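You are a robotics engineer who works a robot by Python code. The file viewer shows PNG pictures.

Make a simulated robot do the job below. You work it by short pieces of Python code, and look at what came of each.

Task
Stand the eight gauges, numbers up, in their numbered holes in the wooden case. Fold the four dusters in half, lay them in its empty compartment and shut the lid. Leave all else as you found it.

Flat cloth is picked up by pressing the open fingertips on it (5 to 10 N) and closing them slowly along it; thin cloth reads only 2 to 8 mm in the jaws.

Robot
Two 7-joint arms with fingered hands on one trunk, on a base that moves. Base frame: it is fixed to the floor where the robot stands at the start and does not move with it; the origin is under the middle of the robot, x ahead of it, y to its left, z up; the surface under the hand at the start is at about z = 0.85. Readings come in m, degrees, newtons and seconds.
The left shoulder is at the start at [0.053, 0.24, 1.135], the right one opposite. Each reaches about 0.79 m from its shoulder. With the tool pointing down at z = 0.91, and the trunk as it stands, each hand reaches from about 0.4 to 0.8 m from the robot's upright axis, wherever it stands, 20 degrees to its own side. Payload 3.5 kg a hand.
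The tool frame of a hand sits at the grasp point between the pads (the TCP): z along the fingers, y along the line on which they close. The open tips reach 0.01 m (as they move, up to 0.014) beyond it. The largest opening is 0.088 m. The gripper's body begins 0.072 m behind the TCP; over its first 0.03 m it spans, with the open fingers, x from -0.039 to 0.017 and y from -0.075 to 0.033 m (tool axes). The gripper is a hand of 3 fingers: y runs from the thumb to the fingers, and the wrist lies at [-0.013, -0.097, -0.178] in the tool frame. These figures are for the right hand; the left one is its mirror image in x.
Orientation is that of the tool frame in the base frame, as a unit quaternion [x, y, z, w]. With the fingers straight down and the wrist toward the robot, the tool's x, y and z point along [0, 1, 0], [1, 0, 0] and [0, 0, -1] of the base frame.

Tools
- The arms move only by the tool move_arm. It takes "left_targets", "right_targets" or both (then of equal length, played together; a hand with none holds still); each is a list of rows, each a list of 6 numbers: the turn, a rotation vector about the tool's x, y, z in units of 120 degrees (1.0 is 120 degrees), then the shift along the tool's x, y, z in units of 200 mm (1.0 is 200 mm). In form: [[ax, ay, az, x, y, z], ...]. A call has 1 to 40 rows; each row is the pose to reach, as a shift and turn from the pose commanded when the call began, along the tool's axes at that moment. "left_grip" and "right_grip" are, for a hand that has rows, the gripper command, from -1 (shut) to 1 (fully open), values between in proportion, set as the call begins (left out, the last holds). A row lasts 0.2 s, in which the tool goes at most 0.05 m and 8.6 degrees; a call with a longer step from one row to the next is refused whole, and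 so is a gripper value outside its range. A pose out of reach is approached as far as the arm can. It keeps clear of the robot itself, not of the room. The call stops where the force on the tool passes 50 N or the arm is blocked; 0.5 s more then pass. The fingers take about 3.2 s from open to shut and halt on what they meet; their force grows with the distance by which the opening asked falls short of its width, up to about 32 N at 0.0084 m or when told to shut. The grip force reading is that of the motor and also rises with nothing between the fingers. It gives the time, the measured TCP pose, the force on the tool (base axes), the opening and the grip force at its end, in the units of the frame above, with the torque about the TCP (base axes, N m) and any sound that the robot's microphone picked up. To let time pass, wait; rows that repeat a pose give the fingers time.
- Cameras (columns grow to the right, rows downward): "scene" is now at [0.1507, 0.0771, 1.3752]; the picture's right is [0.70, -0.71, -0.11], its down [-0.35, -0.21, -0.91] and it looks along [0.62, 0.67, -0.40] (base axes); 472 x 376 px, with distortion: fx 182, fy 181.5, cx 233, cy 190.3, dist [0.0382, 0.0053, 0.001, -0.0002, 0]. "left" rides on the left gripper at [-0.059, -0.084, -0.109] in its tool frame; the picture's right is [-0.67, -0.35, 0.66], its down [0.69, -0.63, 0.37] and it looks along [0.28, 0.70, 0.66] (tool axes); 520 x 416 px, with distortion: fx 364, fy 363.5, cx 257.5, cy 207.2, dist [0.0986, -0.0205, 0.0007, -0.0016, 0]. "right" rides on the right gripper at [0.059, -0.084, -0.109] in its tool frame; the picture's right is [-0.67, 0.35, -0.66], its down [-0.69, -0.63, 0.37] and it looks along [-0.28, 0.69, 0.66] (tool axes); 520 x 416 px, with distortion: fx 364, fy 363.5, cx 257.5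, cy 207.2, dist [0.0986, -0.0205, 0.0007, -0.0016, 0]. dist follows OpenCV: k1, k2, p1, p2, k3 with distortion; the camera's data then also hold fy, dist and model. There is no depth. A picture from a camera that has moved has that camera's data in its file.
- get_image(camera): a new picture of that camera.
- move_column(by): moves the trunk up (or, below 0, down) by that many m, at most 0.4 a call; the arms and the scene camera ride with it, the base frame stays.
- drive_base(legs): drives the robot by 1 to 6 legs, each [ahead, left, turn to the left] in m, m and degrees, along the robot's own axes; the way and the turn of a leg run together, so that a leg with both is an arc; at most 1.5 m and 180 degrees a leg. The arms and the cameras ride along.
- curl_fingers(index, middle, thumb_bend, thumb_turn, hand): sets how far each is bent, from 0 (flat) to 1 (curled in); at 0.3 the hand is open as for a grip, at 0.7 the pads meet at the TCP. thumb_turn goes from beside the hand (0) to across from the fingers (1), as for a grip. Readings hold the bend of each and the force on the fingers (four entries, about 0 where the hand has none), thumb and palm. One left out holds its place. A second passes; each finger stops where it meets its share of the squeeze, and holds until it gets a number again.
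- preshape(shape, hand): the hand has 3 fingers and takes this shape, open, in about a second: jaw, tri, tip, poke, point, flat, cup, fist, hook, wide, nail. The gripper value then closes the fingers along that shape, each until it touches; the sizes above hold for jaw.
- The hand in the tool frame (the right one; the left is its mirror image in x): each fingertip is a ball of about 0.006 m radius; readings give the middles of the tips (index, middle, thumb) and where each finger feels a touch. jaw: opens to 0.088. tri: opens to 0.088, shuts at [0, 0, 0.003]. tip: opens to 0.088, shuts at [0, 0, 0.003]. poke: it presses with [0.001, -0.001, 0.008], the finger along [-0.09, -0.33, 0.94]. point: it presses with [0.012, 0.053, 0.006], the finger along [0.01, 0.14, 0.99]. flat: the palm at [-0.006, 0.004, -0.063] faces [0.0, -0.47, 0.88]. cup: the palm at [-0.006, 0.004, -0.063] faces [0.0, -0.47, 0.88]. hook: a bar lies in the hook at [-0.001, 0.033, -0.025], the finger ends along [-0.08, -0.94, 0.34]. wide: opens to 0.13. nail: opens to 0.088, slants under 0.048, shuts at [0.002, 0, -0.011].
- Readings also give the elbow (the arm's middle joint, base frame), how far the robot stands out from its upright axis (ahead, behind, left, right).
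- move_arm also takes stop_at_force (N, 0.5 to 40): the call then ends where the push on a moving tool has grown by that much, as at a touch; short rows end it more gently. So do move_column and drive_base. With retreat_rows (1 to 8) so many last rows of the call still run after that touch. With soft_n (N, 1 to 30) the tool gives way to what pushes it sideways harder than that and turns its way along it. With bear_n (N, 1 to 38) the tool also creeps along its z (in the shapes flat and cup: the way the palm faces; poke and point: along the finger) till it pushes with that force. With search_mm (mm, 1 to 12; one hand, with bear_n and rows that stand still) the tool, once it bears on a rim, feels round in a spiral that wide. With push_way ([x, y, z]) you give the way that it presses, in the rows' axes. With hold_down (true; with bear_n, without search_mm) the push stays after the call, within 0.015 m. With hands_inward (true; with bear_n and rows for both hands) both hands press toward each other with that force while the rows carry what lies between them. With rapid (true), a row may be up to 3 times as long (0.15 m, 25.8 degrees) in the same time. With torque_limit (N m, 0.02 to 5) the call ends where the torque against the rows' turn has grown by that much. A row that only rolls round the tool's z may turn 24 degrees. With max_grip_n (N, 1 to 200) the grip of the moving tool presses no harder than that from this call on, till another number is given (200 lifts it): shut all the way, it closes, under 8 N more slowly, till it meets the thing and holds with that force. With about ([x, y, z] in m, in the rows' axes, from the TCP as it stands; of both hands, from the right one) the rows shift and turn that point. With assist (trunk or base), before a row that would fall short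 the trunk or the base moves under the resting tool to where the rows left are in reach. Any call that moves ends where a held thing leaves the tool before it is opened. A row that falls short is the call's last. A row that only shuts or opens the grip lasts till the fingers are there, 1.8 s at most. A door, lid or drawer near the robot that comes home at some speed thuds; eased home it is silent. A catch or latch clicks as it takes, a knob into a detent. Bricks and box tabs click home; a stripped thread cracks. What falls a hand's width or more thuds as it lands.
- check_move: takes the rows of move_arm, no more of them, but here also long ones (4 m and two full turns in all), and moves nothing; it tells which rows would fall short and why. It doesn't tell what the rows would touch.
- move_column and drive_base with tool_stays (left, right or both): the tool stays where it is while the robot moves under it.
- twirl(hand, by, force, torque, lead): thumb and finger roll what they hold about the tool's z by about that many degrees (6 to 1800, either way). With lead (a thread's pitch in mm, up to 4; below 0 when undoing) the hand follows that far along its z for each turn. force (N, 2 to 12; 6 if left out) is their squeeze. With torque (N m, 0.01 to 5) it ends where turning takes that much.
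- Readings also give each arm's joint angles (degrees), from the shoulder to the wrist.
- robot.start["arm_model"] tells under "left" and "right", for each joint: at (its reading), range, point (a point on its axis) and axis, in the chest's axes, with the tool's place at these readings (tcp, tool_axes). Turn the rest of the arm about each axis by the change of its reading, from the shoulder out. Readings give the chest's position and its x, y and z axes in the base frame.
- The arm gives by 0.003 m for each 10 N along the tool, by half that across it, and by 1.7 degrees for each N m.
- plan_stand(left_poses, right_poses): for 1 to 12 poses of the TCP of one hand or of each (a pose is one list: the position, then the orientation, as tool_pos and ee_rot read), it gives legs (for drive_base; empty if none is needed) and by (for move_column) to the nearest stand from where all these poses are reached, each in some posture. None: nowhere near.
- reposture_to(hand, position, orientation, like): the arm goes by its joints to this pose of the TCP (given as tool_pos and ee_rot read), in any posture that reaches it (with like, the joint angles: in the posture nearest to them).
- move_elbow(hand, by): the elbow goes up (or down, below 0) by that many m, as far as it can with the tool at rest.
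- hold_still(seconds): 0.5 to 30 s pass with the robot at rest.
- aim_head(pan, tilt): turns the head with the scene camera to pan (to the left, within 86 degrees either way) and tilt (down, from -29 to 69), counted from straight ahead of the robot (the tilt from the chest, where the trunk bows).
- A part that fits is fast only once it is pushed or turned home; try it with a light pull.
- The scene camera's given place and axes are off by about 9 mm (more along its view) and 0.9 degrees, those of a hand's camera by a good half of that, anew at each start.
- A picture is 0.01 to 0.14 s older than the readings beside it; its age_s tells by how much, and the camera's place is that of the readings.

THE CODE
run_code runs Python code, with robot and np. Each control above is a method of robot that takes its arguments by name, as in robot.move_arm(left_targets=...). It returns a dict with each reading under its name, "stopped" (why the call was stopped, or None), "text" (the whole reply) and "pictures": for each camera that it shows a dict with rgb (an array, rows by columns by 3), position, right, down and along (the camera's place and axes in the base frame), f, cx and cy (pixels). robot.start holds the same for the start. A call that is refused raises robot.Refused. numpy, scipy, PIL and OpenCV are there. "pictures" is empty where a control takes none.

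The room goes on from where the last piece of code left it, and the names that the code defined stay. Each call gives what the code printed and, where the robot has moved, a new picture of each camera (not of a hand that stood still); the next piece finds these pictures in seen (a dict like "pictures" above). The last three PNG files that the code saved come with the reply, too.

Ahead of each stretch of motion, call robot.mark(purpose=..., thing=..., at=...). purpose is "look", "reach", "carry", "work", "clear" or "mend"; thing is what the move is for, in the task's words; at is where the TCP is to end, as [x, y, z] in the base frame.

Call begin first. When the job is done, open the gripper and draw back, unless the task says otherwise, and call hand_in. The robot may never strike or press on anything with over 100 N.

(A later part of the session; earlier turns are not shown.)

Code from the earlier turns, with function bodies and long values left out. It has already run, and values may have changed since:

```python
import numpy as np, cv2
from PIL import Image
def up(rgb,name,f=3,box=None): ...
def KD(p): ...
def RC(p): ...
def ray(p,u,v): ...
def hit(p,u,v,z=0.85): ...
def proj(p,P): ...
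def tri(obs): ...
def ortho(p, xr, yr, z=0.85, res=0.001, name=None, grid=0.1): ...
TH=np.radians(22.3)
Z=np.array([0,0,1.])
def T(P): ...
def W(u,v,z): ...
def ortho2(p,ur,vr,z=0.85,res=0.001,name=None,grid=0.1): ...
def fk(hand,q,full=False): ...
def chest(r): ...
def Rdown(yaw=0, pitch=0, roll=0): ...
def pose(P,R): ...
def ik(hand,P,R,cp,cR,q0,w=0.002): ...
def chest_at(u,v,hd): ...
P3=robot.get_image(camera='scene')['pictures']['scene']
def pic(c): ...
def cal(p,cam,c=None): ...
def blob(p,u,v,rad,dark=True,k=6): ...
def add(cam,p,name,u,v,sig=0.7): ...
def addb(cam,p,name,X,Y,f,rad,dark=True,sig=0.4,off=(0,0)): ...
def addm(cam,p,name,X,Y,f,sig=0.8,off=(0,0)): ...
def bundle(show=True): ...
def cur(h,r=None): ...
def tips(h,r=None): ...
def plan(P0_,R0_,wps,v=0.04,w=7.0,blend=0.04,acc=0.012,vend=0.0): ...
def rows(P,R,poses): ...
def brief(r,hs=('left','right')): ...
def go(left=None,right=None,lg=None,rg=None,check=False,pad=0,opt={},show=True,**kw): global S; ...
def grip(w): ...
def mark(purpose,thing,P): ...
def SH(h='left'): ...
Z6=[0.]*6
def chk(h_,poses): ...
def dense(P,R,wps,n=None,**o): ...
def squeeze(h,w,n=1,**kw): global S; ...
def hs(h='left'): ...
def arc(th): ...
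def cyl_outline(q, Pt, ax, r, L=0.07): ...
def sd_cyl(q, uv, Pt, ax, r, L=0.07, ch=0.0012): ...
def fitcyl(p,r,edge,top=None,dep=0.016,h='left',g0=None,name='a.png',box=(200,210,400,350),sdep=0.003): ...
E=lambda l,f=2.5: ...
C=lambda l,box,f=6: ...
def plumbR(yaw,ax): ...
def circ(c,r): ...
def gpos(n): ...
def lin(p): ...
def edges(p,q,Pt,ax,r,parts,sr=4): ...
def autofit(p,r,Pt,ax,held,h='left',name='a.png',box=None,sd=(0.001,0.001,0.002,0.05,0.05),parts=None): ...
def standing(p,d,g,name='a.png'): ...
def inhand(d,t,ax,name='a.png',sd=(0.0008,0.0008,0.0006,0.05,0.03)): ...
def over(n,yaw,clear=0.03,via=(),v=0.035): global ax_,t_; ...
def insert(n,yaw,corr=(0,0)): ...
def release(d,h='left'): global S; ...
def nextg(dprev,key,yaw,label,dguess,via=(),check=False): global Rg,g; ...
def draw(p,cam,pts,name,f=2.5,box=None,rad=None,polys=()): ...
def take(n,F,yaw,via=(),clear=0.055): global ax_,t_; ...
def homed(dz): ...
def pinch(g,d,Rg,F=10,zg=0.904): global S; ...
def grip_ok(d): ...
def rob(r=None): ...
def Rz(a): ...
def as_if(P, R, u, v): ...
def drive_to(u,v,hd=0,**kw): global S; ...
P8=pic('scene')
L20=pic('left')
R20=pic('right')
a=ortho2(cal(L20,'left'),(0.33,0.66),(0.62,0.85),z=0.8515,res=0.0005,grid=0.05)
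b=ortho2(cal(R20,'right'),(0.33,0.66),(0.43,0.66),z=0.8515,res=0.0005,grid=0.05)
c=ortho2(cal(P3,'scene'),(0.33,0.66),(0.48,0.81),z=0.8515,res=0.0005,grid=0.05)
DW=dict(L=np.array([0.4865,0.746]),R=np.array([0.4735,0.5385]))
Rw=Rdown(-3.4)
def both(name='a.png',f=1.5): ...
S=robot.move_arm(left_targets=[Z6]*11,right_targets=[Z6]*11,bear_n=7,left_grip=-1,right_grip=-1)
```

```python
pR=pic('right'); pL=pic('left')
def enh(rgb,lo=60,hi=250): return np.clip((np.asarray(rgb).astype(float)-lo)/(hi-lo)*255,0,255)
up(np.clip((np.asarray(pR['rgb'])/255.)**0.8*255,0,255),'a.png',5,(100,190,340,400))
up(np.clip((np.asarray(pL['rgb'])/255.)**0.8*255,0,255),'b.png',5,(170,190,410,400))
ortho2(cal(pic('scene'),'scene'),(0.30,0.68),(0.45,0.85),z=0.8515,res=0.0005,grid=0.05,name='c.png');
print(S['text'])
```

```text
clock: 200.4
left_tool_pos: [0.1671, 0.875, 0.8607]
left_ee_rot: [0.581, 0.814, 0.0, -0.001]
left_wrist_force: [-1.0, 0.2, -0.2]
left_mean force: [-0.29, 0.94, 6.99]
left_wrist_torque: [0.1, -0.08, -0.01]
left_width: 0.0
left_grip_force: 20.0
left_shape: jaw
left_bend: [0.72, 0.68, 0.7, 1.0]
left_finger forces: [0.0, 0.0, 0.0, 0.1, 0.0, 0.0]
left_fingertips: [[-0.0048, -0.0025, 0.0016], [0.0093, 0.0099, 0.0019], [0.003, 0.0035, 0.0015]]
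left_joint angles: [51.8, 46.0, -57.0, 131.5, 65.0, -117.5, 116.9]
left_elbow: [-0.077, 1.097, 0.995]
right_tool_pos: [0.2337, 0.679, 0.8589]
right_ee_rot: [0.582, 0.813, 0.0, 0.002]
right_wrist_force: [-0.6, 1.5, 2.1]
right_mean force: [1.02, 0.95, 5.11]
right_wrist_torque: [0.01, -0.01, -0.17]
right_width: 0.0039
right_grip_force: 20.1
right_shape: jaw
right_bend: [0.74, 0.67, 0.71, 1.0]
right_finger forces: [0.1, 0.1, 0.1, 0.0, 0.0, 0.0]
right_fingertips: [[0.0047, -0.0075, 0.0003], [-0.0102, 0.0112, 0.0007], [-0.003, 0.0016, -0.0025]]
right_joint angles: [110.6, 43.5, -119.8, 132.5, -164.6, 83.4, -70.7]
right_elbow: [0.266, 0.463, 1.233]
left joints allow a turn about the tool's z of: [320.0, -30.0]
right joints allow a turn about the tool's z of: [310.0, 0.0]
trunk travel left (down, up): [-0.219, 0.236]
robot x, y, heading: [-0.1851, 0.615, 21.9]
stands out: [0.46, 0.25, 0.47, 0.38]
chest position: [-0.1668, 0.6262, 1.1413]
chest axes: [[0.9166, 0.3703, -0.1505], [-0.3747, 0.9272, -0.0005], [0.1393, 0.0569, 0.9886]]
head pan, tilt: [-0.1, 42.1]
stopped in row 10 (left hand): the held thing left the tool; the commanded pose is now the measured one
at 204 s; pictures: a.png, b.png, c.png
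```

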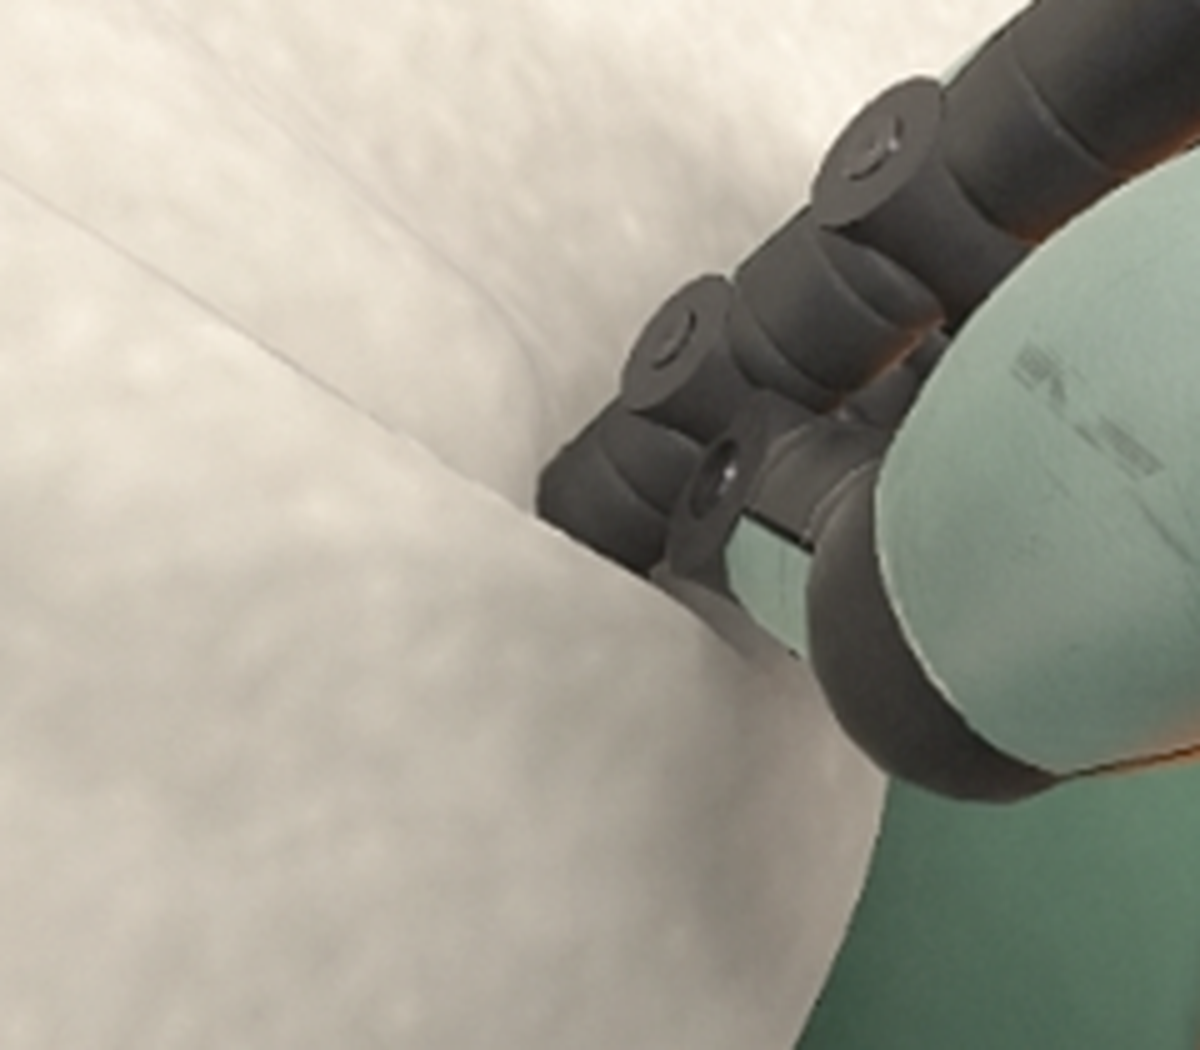

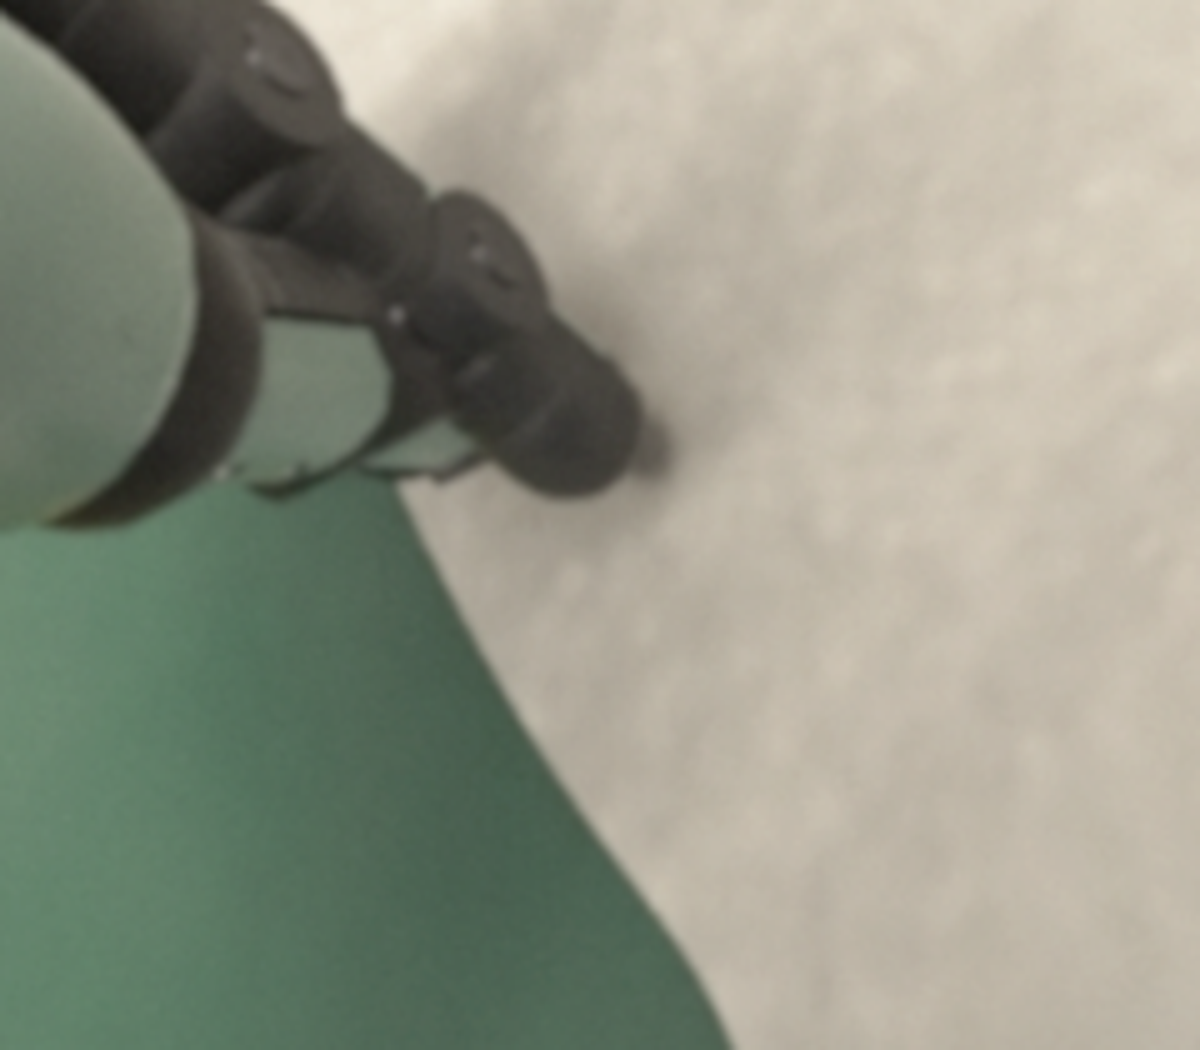

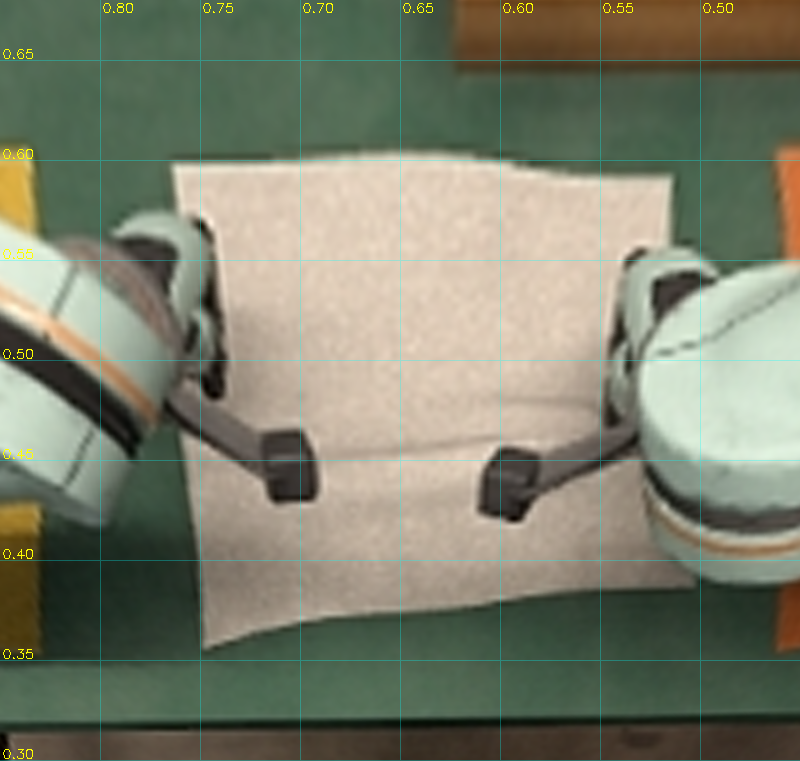

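```python
mark('mend','the white duster',cur('left')[0]+Z*0.025)
go(left=[(cur('left')[0]+Z*0.025,None)],right=[(cur('right')[0]+Z*0.025,None)],opt=dict(v=0.01,acc=0.006),pad=1); hs('left'); hs('right')
both(); up(pic('scene')['rgb'],'b.png',7,(150,170,320,300))
```

```text
t 206.0 stopped None base [-0.1851, 0.615, 21.9] chest [-0.1667, 0.626, 1.1415]
left [0.4864 0.7459 0.8858] ypr [-3.3  0.1  0.1] F [-0.5 -0.2 -0.6] M [0.1, -0.13, -0.28] w 0.0 g 2.7 ff [0.0, 0.0, 0.1, 0.0, 0.1, 0.0] q [55, 47, -55, 133, 72, -122, 120] elb [0.35 1.04 1.01]
right [0.4737 0.5393 0.8832] ypr [-3.5 -0.1 -0.1] F [ 1.8 -0.2 -0.2] M [0.02, 0.13, -0.24] w 0.0031 g 20.2 ff [0.1, 0.0, 0.1, 0.0, 0.0, 0.1] q [114, 46, -118, 134, -161, 83, -72] elb [0.41 0.32 1.25]
>> ["left joints allow a turn about the tool's z of: [320.0, -20.0]", "right joints allow a turn about the tool's z of: [310.0, -10.0]"]
[[-0.005, -0.0012, 0.0024], [0.0102, 0.0093, 0.0024], [0.0031, 0.0016, -0.0007]] None [0.72, 0.66, 0.7, 1.0]
[[0.0047, -0.0075, 0.0003], [-0.0097, 0.0094, 0.0005], [-0.0036, 0.0029, -0.0017]] None [0.74, 0.7, 0.73, 1.0]
at 206 s; pictures: scene, right, left, a.png, b.png
```

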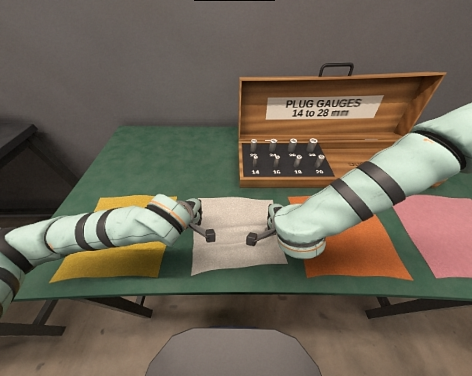

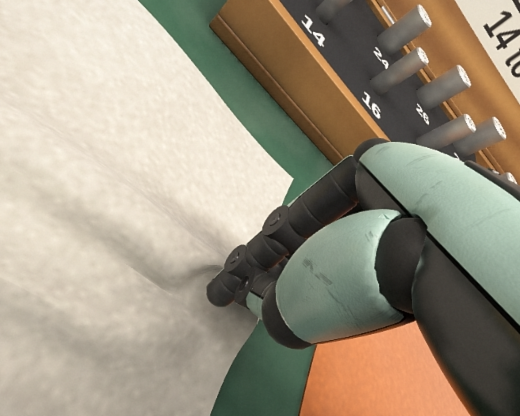

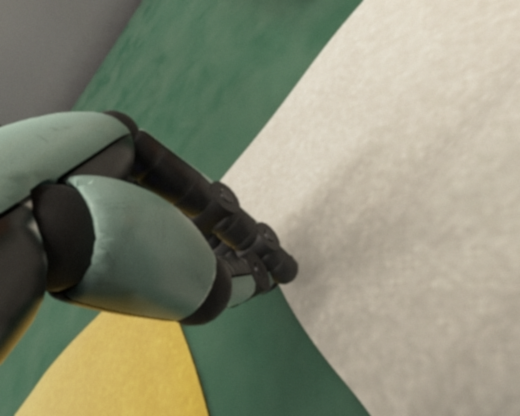

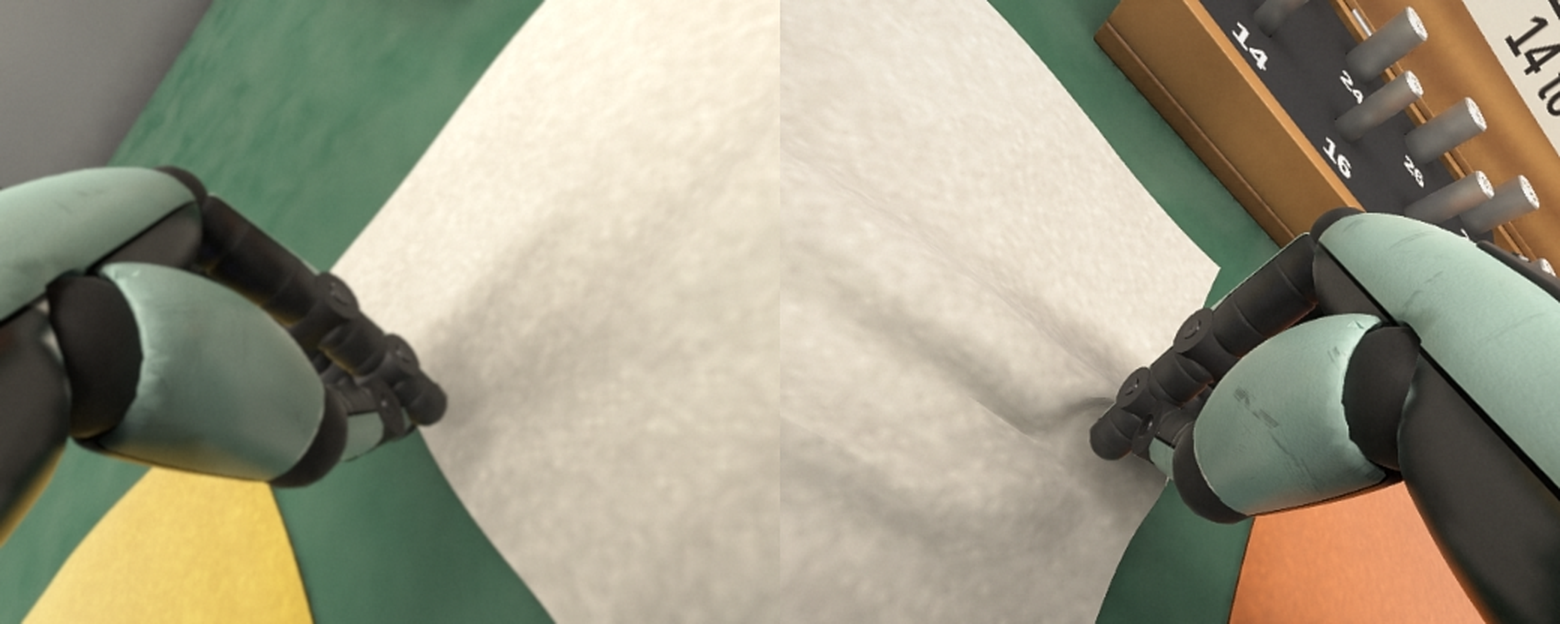

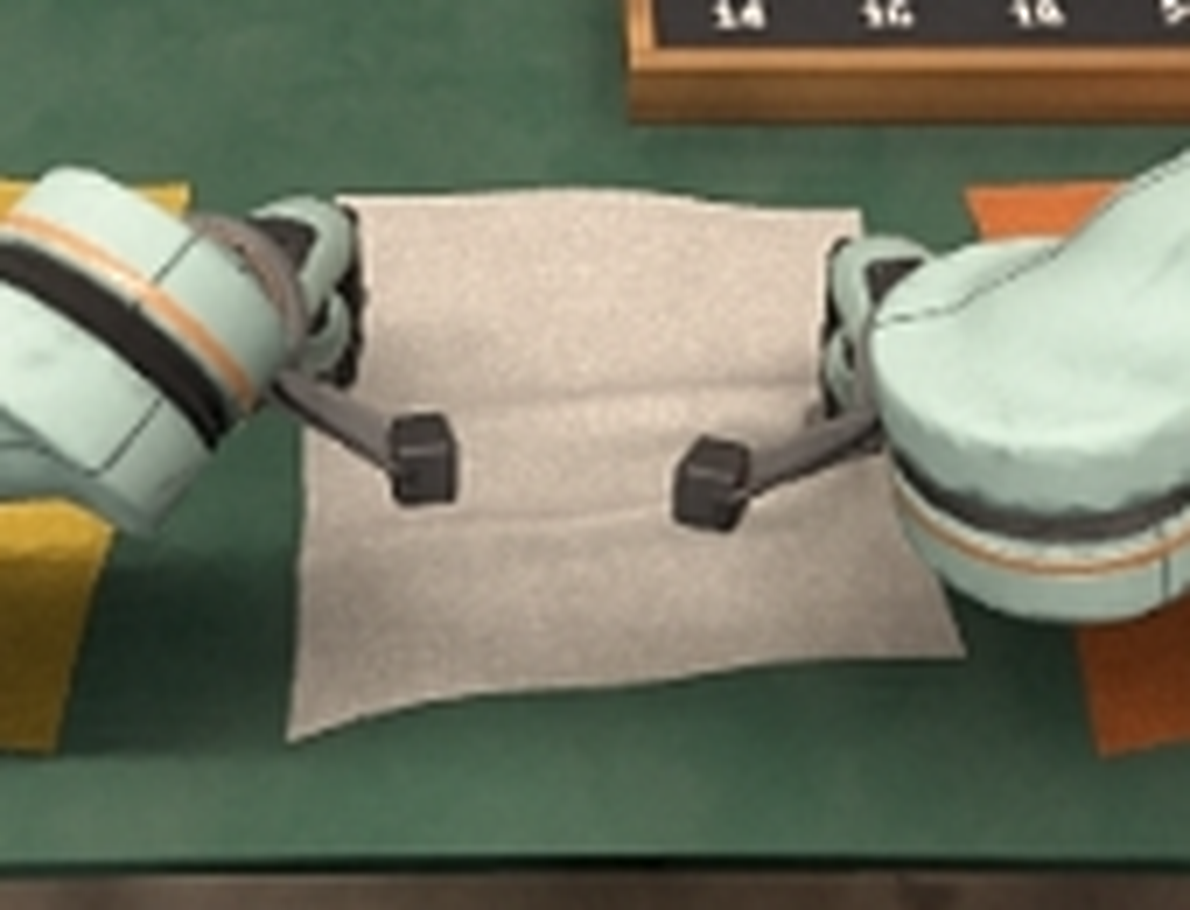

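```python
Pl=W(0.478,0.733,0.864)
mark('mend','the white duster',Pl)
go(left=[(Pl+Z*0.02,Rdown(0)),(Pl+Z*0.019,None,0.0003),(Pl,None,0.005)],lg=grip(0.06),opt=dict(v=0.004,acc=0.004,blend=0.002),show=False)
S=robot.move_arm(left_targets=[Z6]*5,bear_n=10); brief(S,['left']); hs('left')
both(); ortho2(cal(pic('scene'),'scene'),(0.30,0.68),(0.45,0.85),z=0.8515,res=0.0005,grid=0.05,name='c.png');
```

```text
t 210.4 stopped None base [-0.1851, 0.615, 21.9] chest [-0.1674, 0.6251, 1.1416]
left [0.4786 0.7326 0.8603] ypr [-0.1 -0.1  0.2] F [ 0.8 -0.3 10.4] M [-0.09, 0.03, -0.05] w 0.0611 g 0.0 ff [0.1, 0.0, 0.0, 0.1, 0.0, 0.0] q [53, 43, -59, 131, 67, -124, 126] elb [0.35 1.03 0.99]
>> ["left joints allow a turn about the tool's z of: [330.0, -20.0]"]
[[-0.0041, 0.0357, 0.0038], [0.0087, 0.0363, 0.0035], [0.0001, -0.0367, 0.0027]] None [0.43, 0.43, 0.41, 0.99]
at 210 s; pictures: scene, left, a.png, c.png
```

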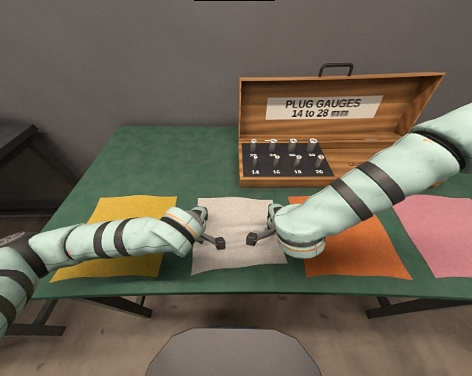

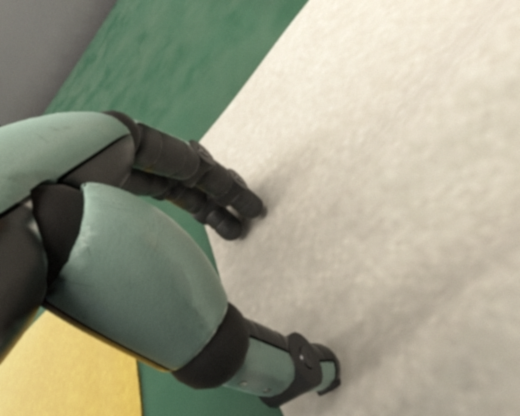

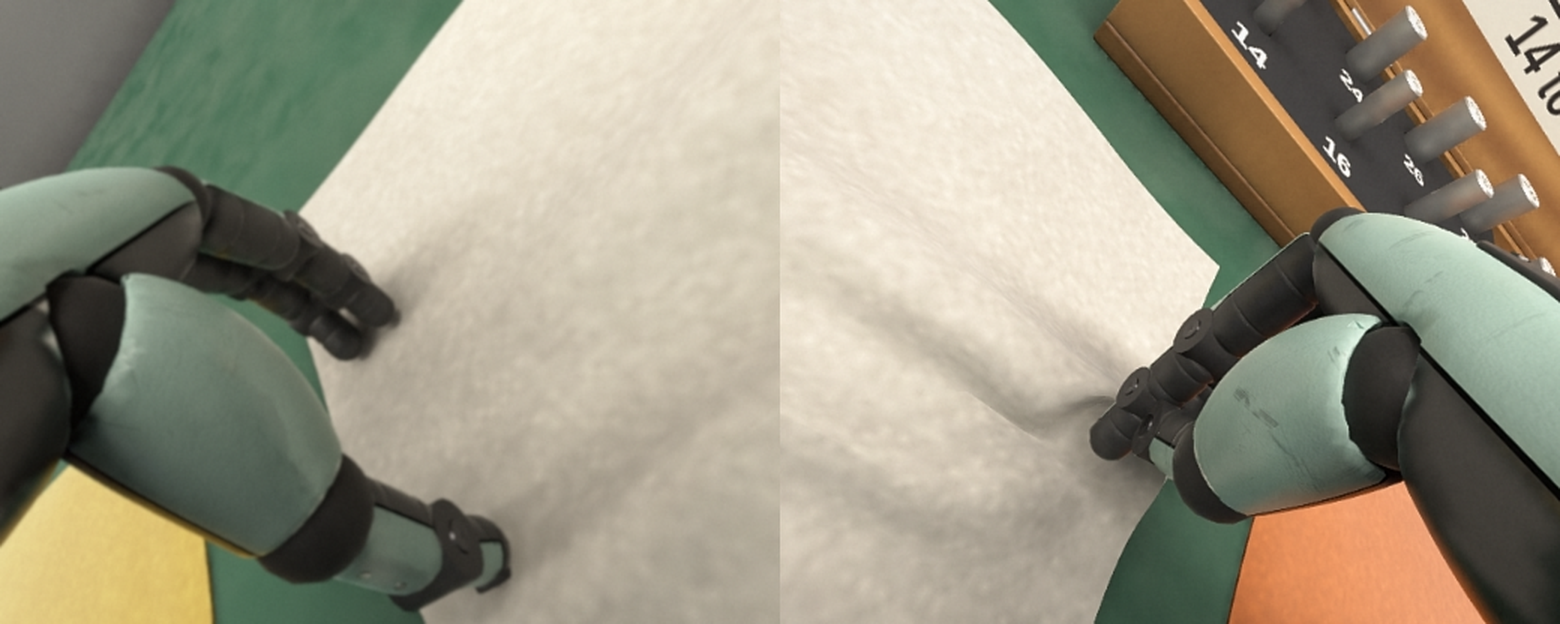

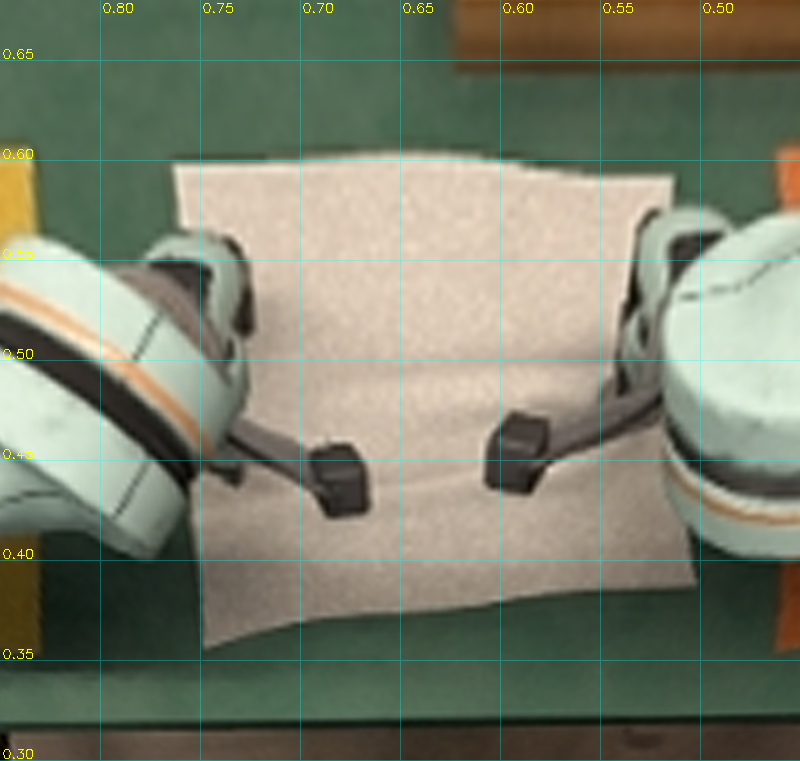

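```python
S=robot.move_arm(left_targets=[Z6]*6,bear_n=10,left_grip=grip(0.028)); brief(S,['left']); hs('left'); print(S.get('left_mean force'))
up(pic('left')['rgb'],'a.png',2.5); ortho2(cal(pic('scene'),'scene'),(0.30,0.68),(0.45,0.85),z=0.8515,res=0.0005,grid=0.05,name='c.png');
```

```text
t 212.7 stopped None base [-0.1851, 0.615, 21.9] chest [-0.1672, 0.6253, 1.1416]
left [0.4795 0.7327 0.8593] ypr [-0.1 -0.4  0.3] F [ 2.2 -0.1 11.1] M [0.11, -0.06, 0.01] w 0.0169 g 1.1 ff [0.0, 0.0, 0.0, 0.0, 0.0, 0.0] q [53, 43, -60, 131, 67, -124, 125] elb [0.35 1.03 0.99]
>> ["left joints allow a turn about the tool's z of: [330.0, -20.0]"]
[[-0.0043, 0.0061, 0.0017], [0.0092, 0.0168, 0.0023], [-0.0001, -0.0094, 0.0013]] None [0.71, 0.61, 0.62, 1.0]
[2.22, 0.83, 8.55]
at 213 s; pictures: scene, left, a.png, c.png
```

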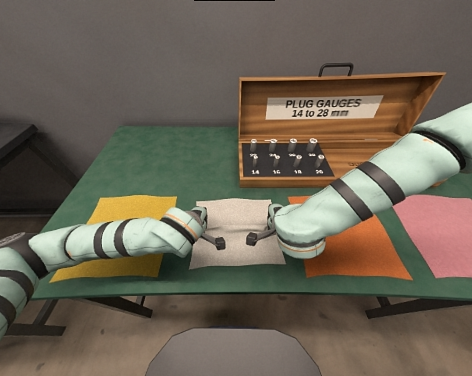

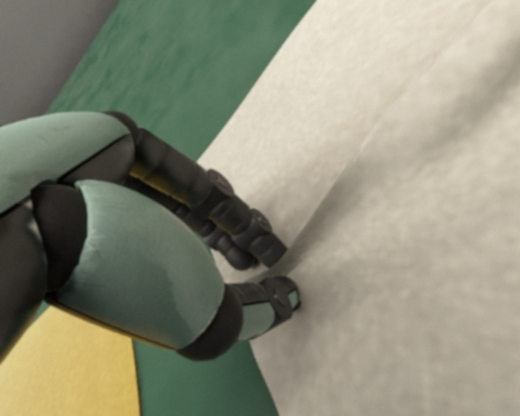

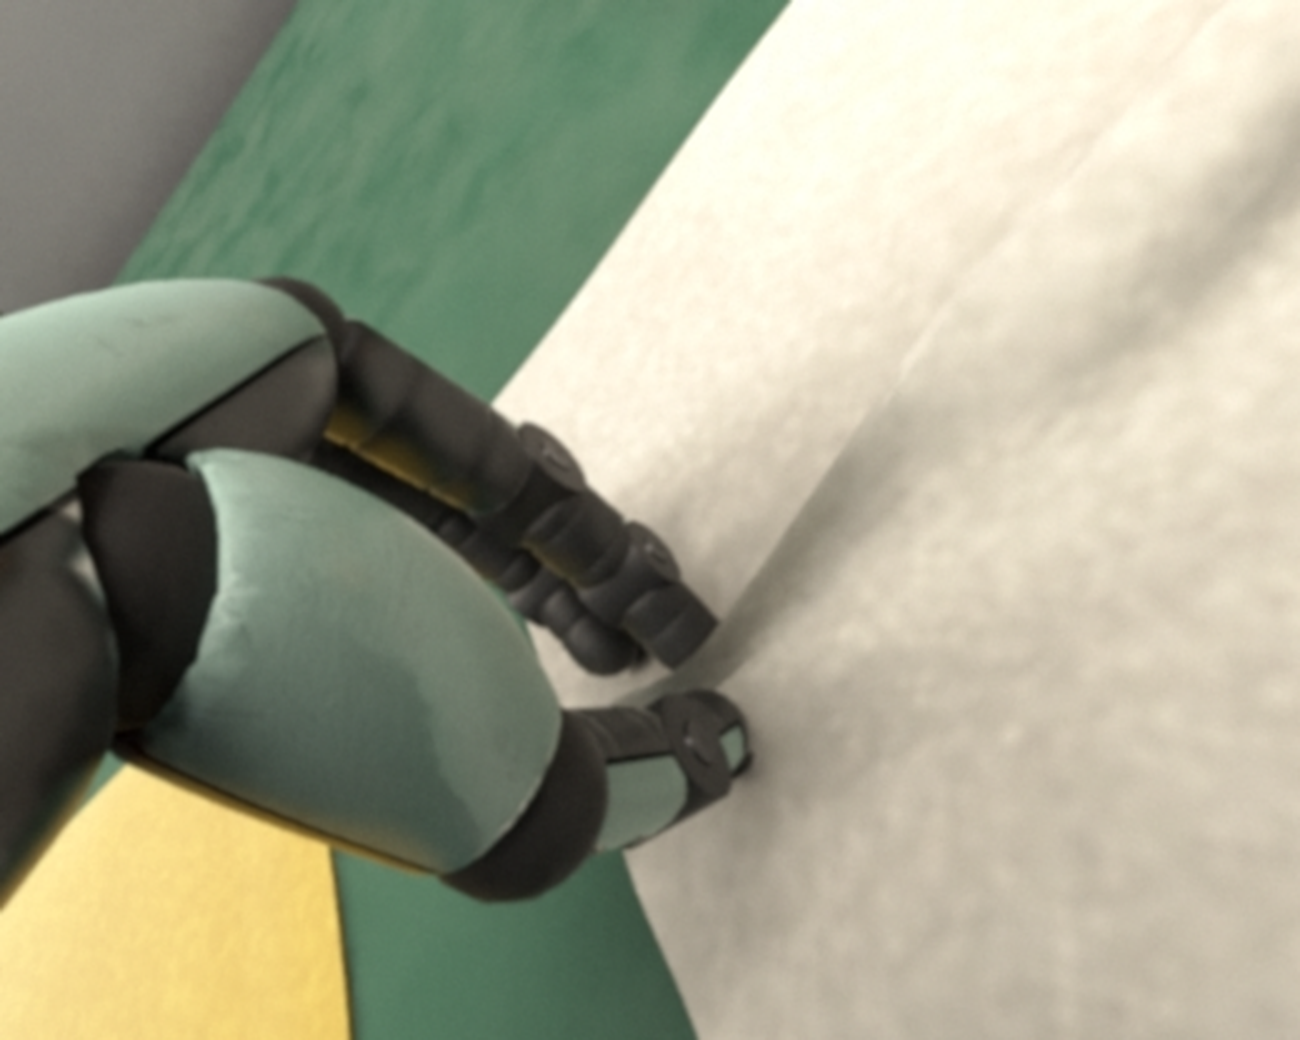

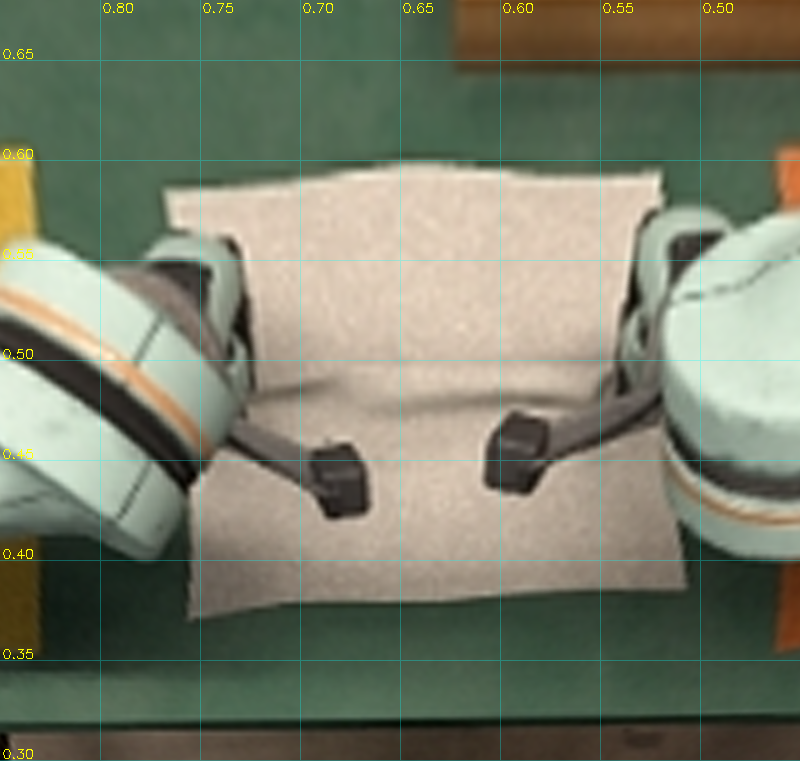

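```python
S=robot.move_arm(left_targets=[Z6]*6,bear_n=10,left_grip=-1,max_grip_n=15); brief(S,['left']); hs('left')
up(pic('left')['rgb'],'b.png',5,(170,190,410,400))
P=cur('left')[0]
go(left=[(np.r_[P[:2],0.885],None)],opt=dict(v=0.01,acc=0.006),pad=1); hs('left')
both(); ortho2(cal(pic('scene'),'scene'),(0.30,0.68),(0.45,0.85),z=0.8515,res=0.0005,grid=0.05,name='c.png');
```

```text
t 214.6 stopped None base [-0.1851, 0.615, 21.9] chest [-0.1669, 0.6259, 1.1415]
left [0.4795 0.7334 0.8598] ypr [ 0.  -0.4  0.2] F [3.2 3.  7.9] M [-0.02, -0.08, 0.02] w 0.0057 g 15.0 ff [0.1, 0.1, 0.0, 0.0, 0.1, 0.0] q [53, 43, -59, 131, 67, -124, 126] elb [0.35 1.03 0.99]
>> ["left joints allow a turn about the tool's z of: [330.0, -20.0]"]
[[-0.0088, 0.0031, 0.0023], [0.0085, 0.0076, 0.0009], [-0.001, -0.0068, 0.0007]] None [0.71, 0.7, 0.66, 1.0]
t 215.5 stopped stopped in row 1 (right hand): the held thing left the tool; the commanded pose is now the measured one base [-0.1851, 0.6149, 21.9] chest [-0.1669, 0.6253, 1.1414]
left [0.4773 0.7316 0.8605] ypr [-0.1 -0.  -0.2] F [-0.8 -1.7  2.7] M [-0.11, -0.03, -0.18] w 0.0029 g 14.8 ff [0.0, 0.0, 0.0, 0.1, 0.0, 0.1] q [53, 42, -59, 132, 68, -125, 126] elb [0.35 1.03 0.99]
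>> ["left joints allow a turn about the tool's z of: [330.0, -20.0]", 'stopped in row 1 (right hand): the held thing left the tool; the commanded pose is now the measured one']
[[-0.0036, 0.0026, 0.0034], [0.0092, 0.0081, 0.0021], [0.0032, -0.0058, 0.0008]] None [0.7, 0.7, 0.69, 1.0]
at 217 s; pictures: scene, right, left, b.png, a.png, c.png
```

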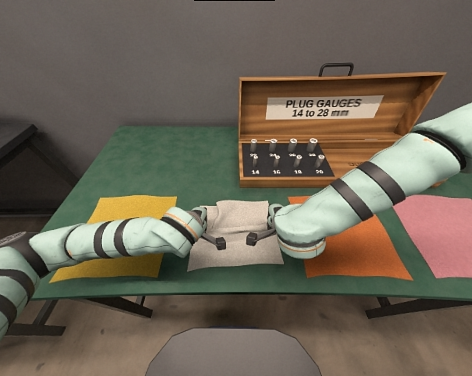

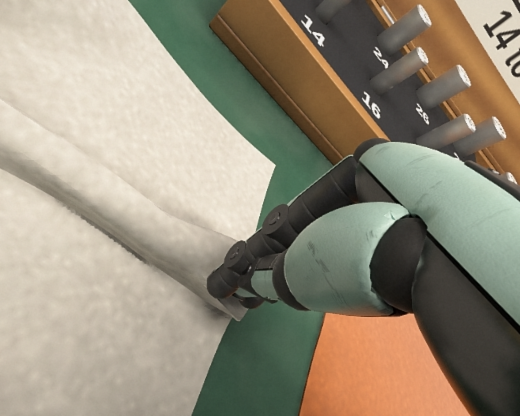

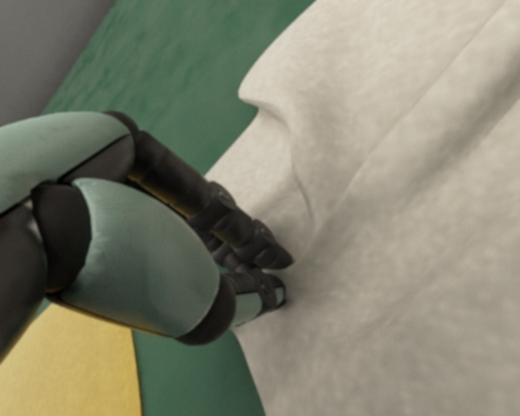

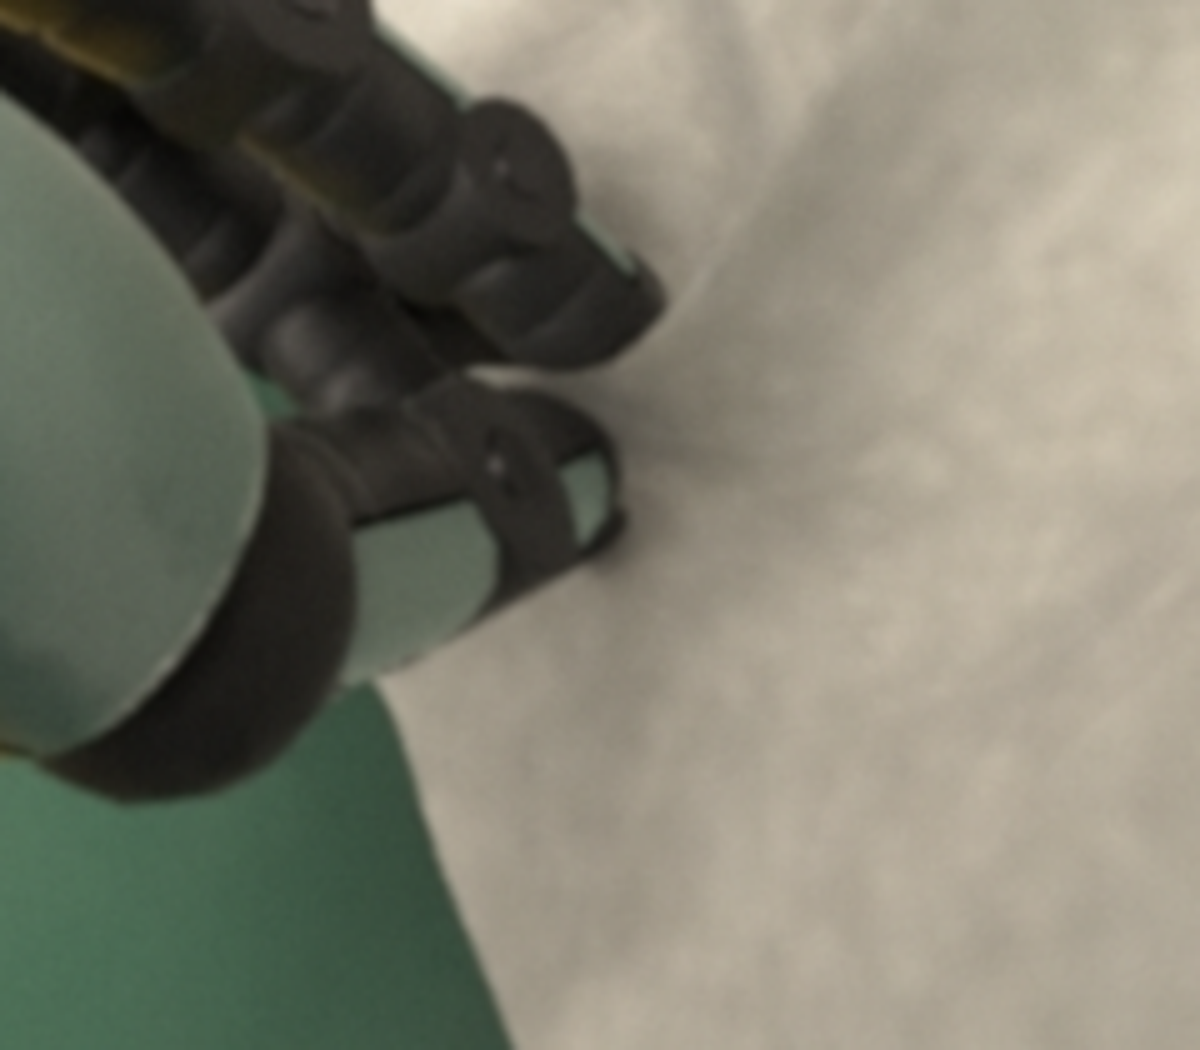

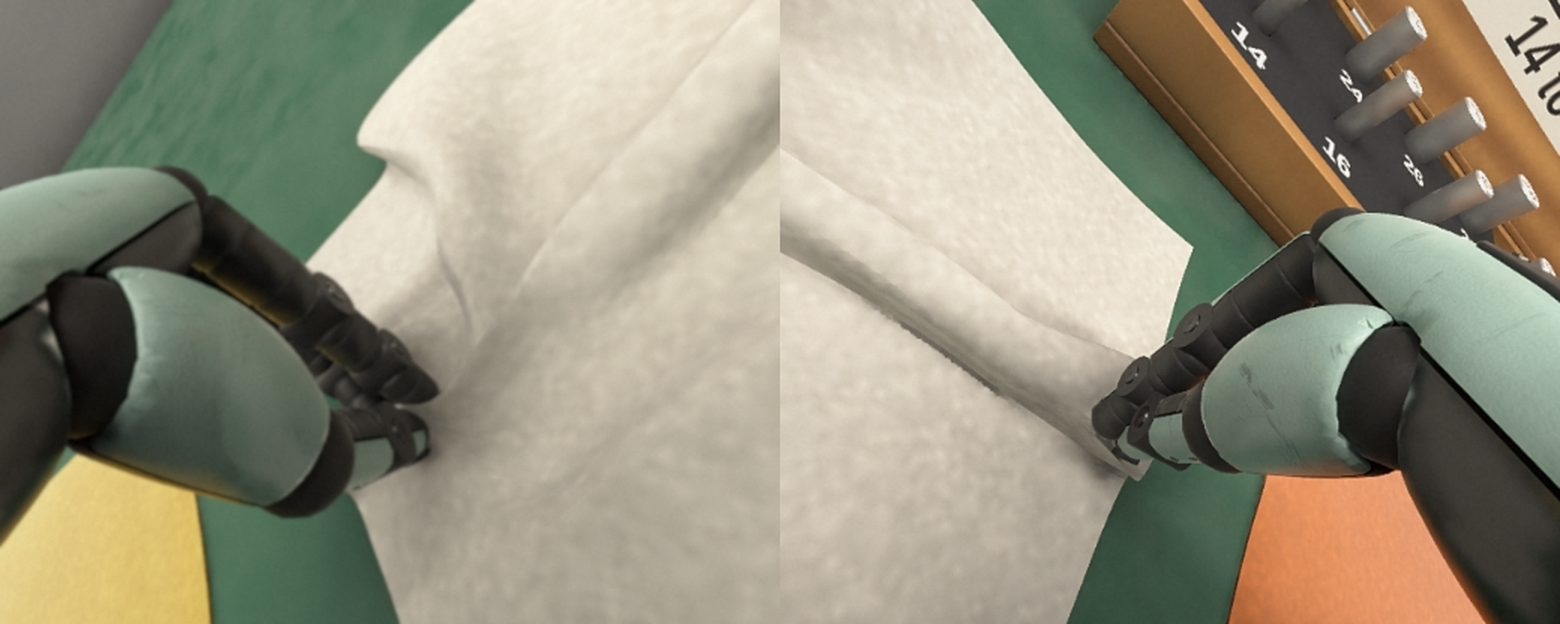

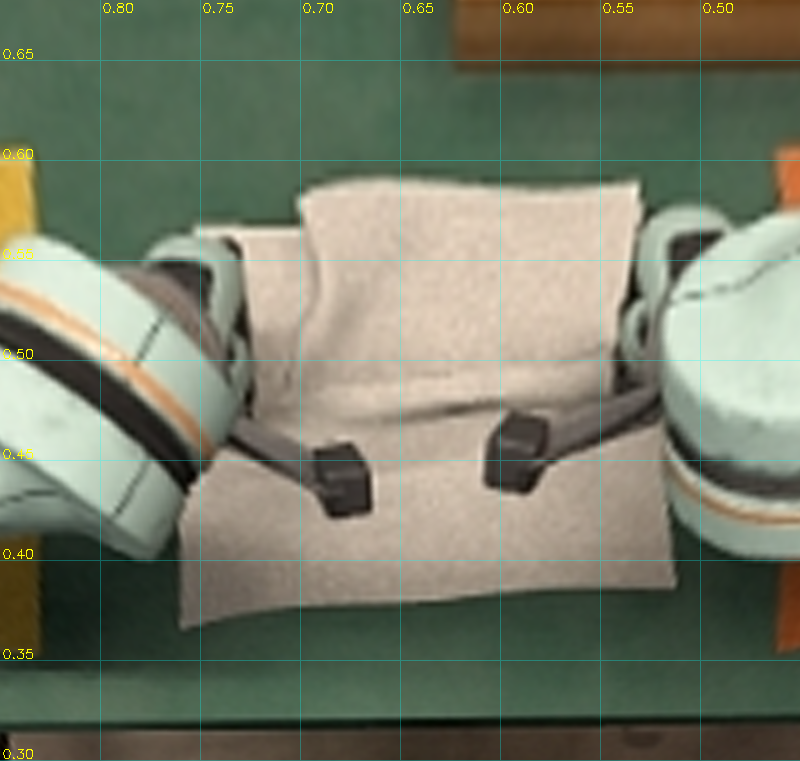

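```python
pR=pic('right'); up(pR['rgb'],'a.png',3.5,(0,100,340,416))
ortho2(cal(pR,'right'),(0.38,0.62),(0.48,0.70),z=0.8515,res=0.0003,grid=0.02,name='b.png');
S=robot.hold_still(seconds=0.5); brief(S); hs('left'); hs('right')
```

```text
t 220.0 stopped None base [-0.1851, 0.615, 21.9] chest [-0.1667, 0.6258, 1.1415]
left [0.4776 0.7319 0.8607] ypr [-0.1  0.   0. ] F [-0.9 -0.1  1.6] M [0.06, -0.09, 0.04] w 0.0018 g 15.8 ff [0.0, 0.0, 0.0, 0.1, 0.0, 0.0] q [53, 42, -59, 132, 68, -125, 126] elb [0.35 1.03 0.99]
right [0.4737 0.5392 0.8831] ypr [-3.5 -0.1 -0.1] F [ 0.9 -1.7  1. ] M [0.0, 0.29, -0.05] w 0.0 g 20.0 ff [0.1, 0.0, 0.1, 0.0, 0.1, 0.0] q [114, 46, -118, 134, -161, 83, -72] elb [0.41 0.32 1.25]
[[-0.0036, 0.0026, 0.0034], [0.0088, 0.0079, 0.0016], [0.0041, -0.0054, 0.0009]] None [0.7, 0.7, 0.69, 1.0]
[[0.0047, -0.0044, 0.0005], [-0.011, 0.0043, 0.0044], [-0.003, 0.0042, 0.0008]] None [0.73, 0.7, 0.7, 1.0]
at 220 s; pictures: scene, a.png, b.png
```

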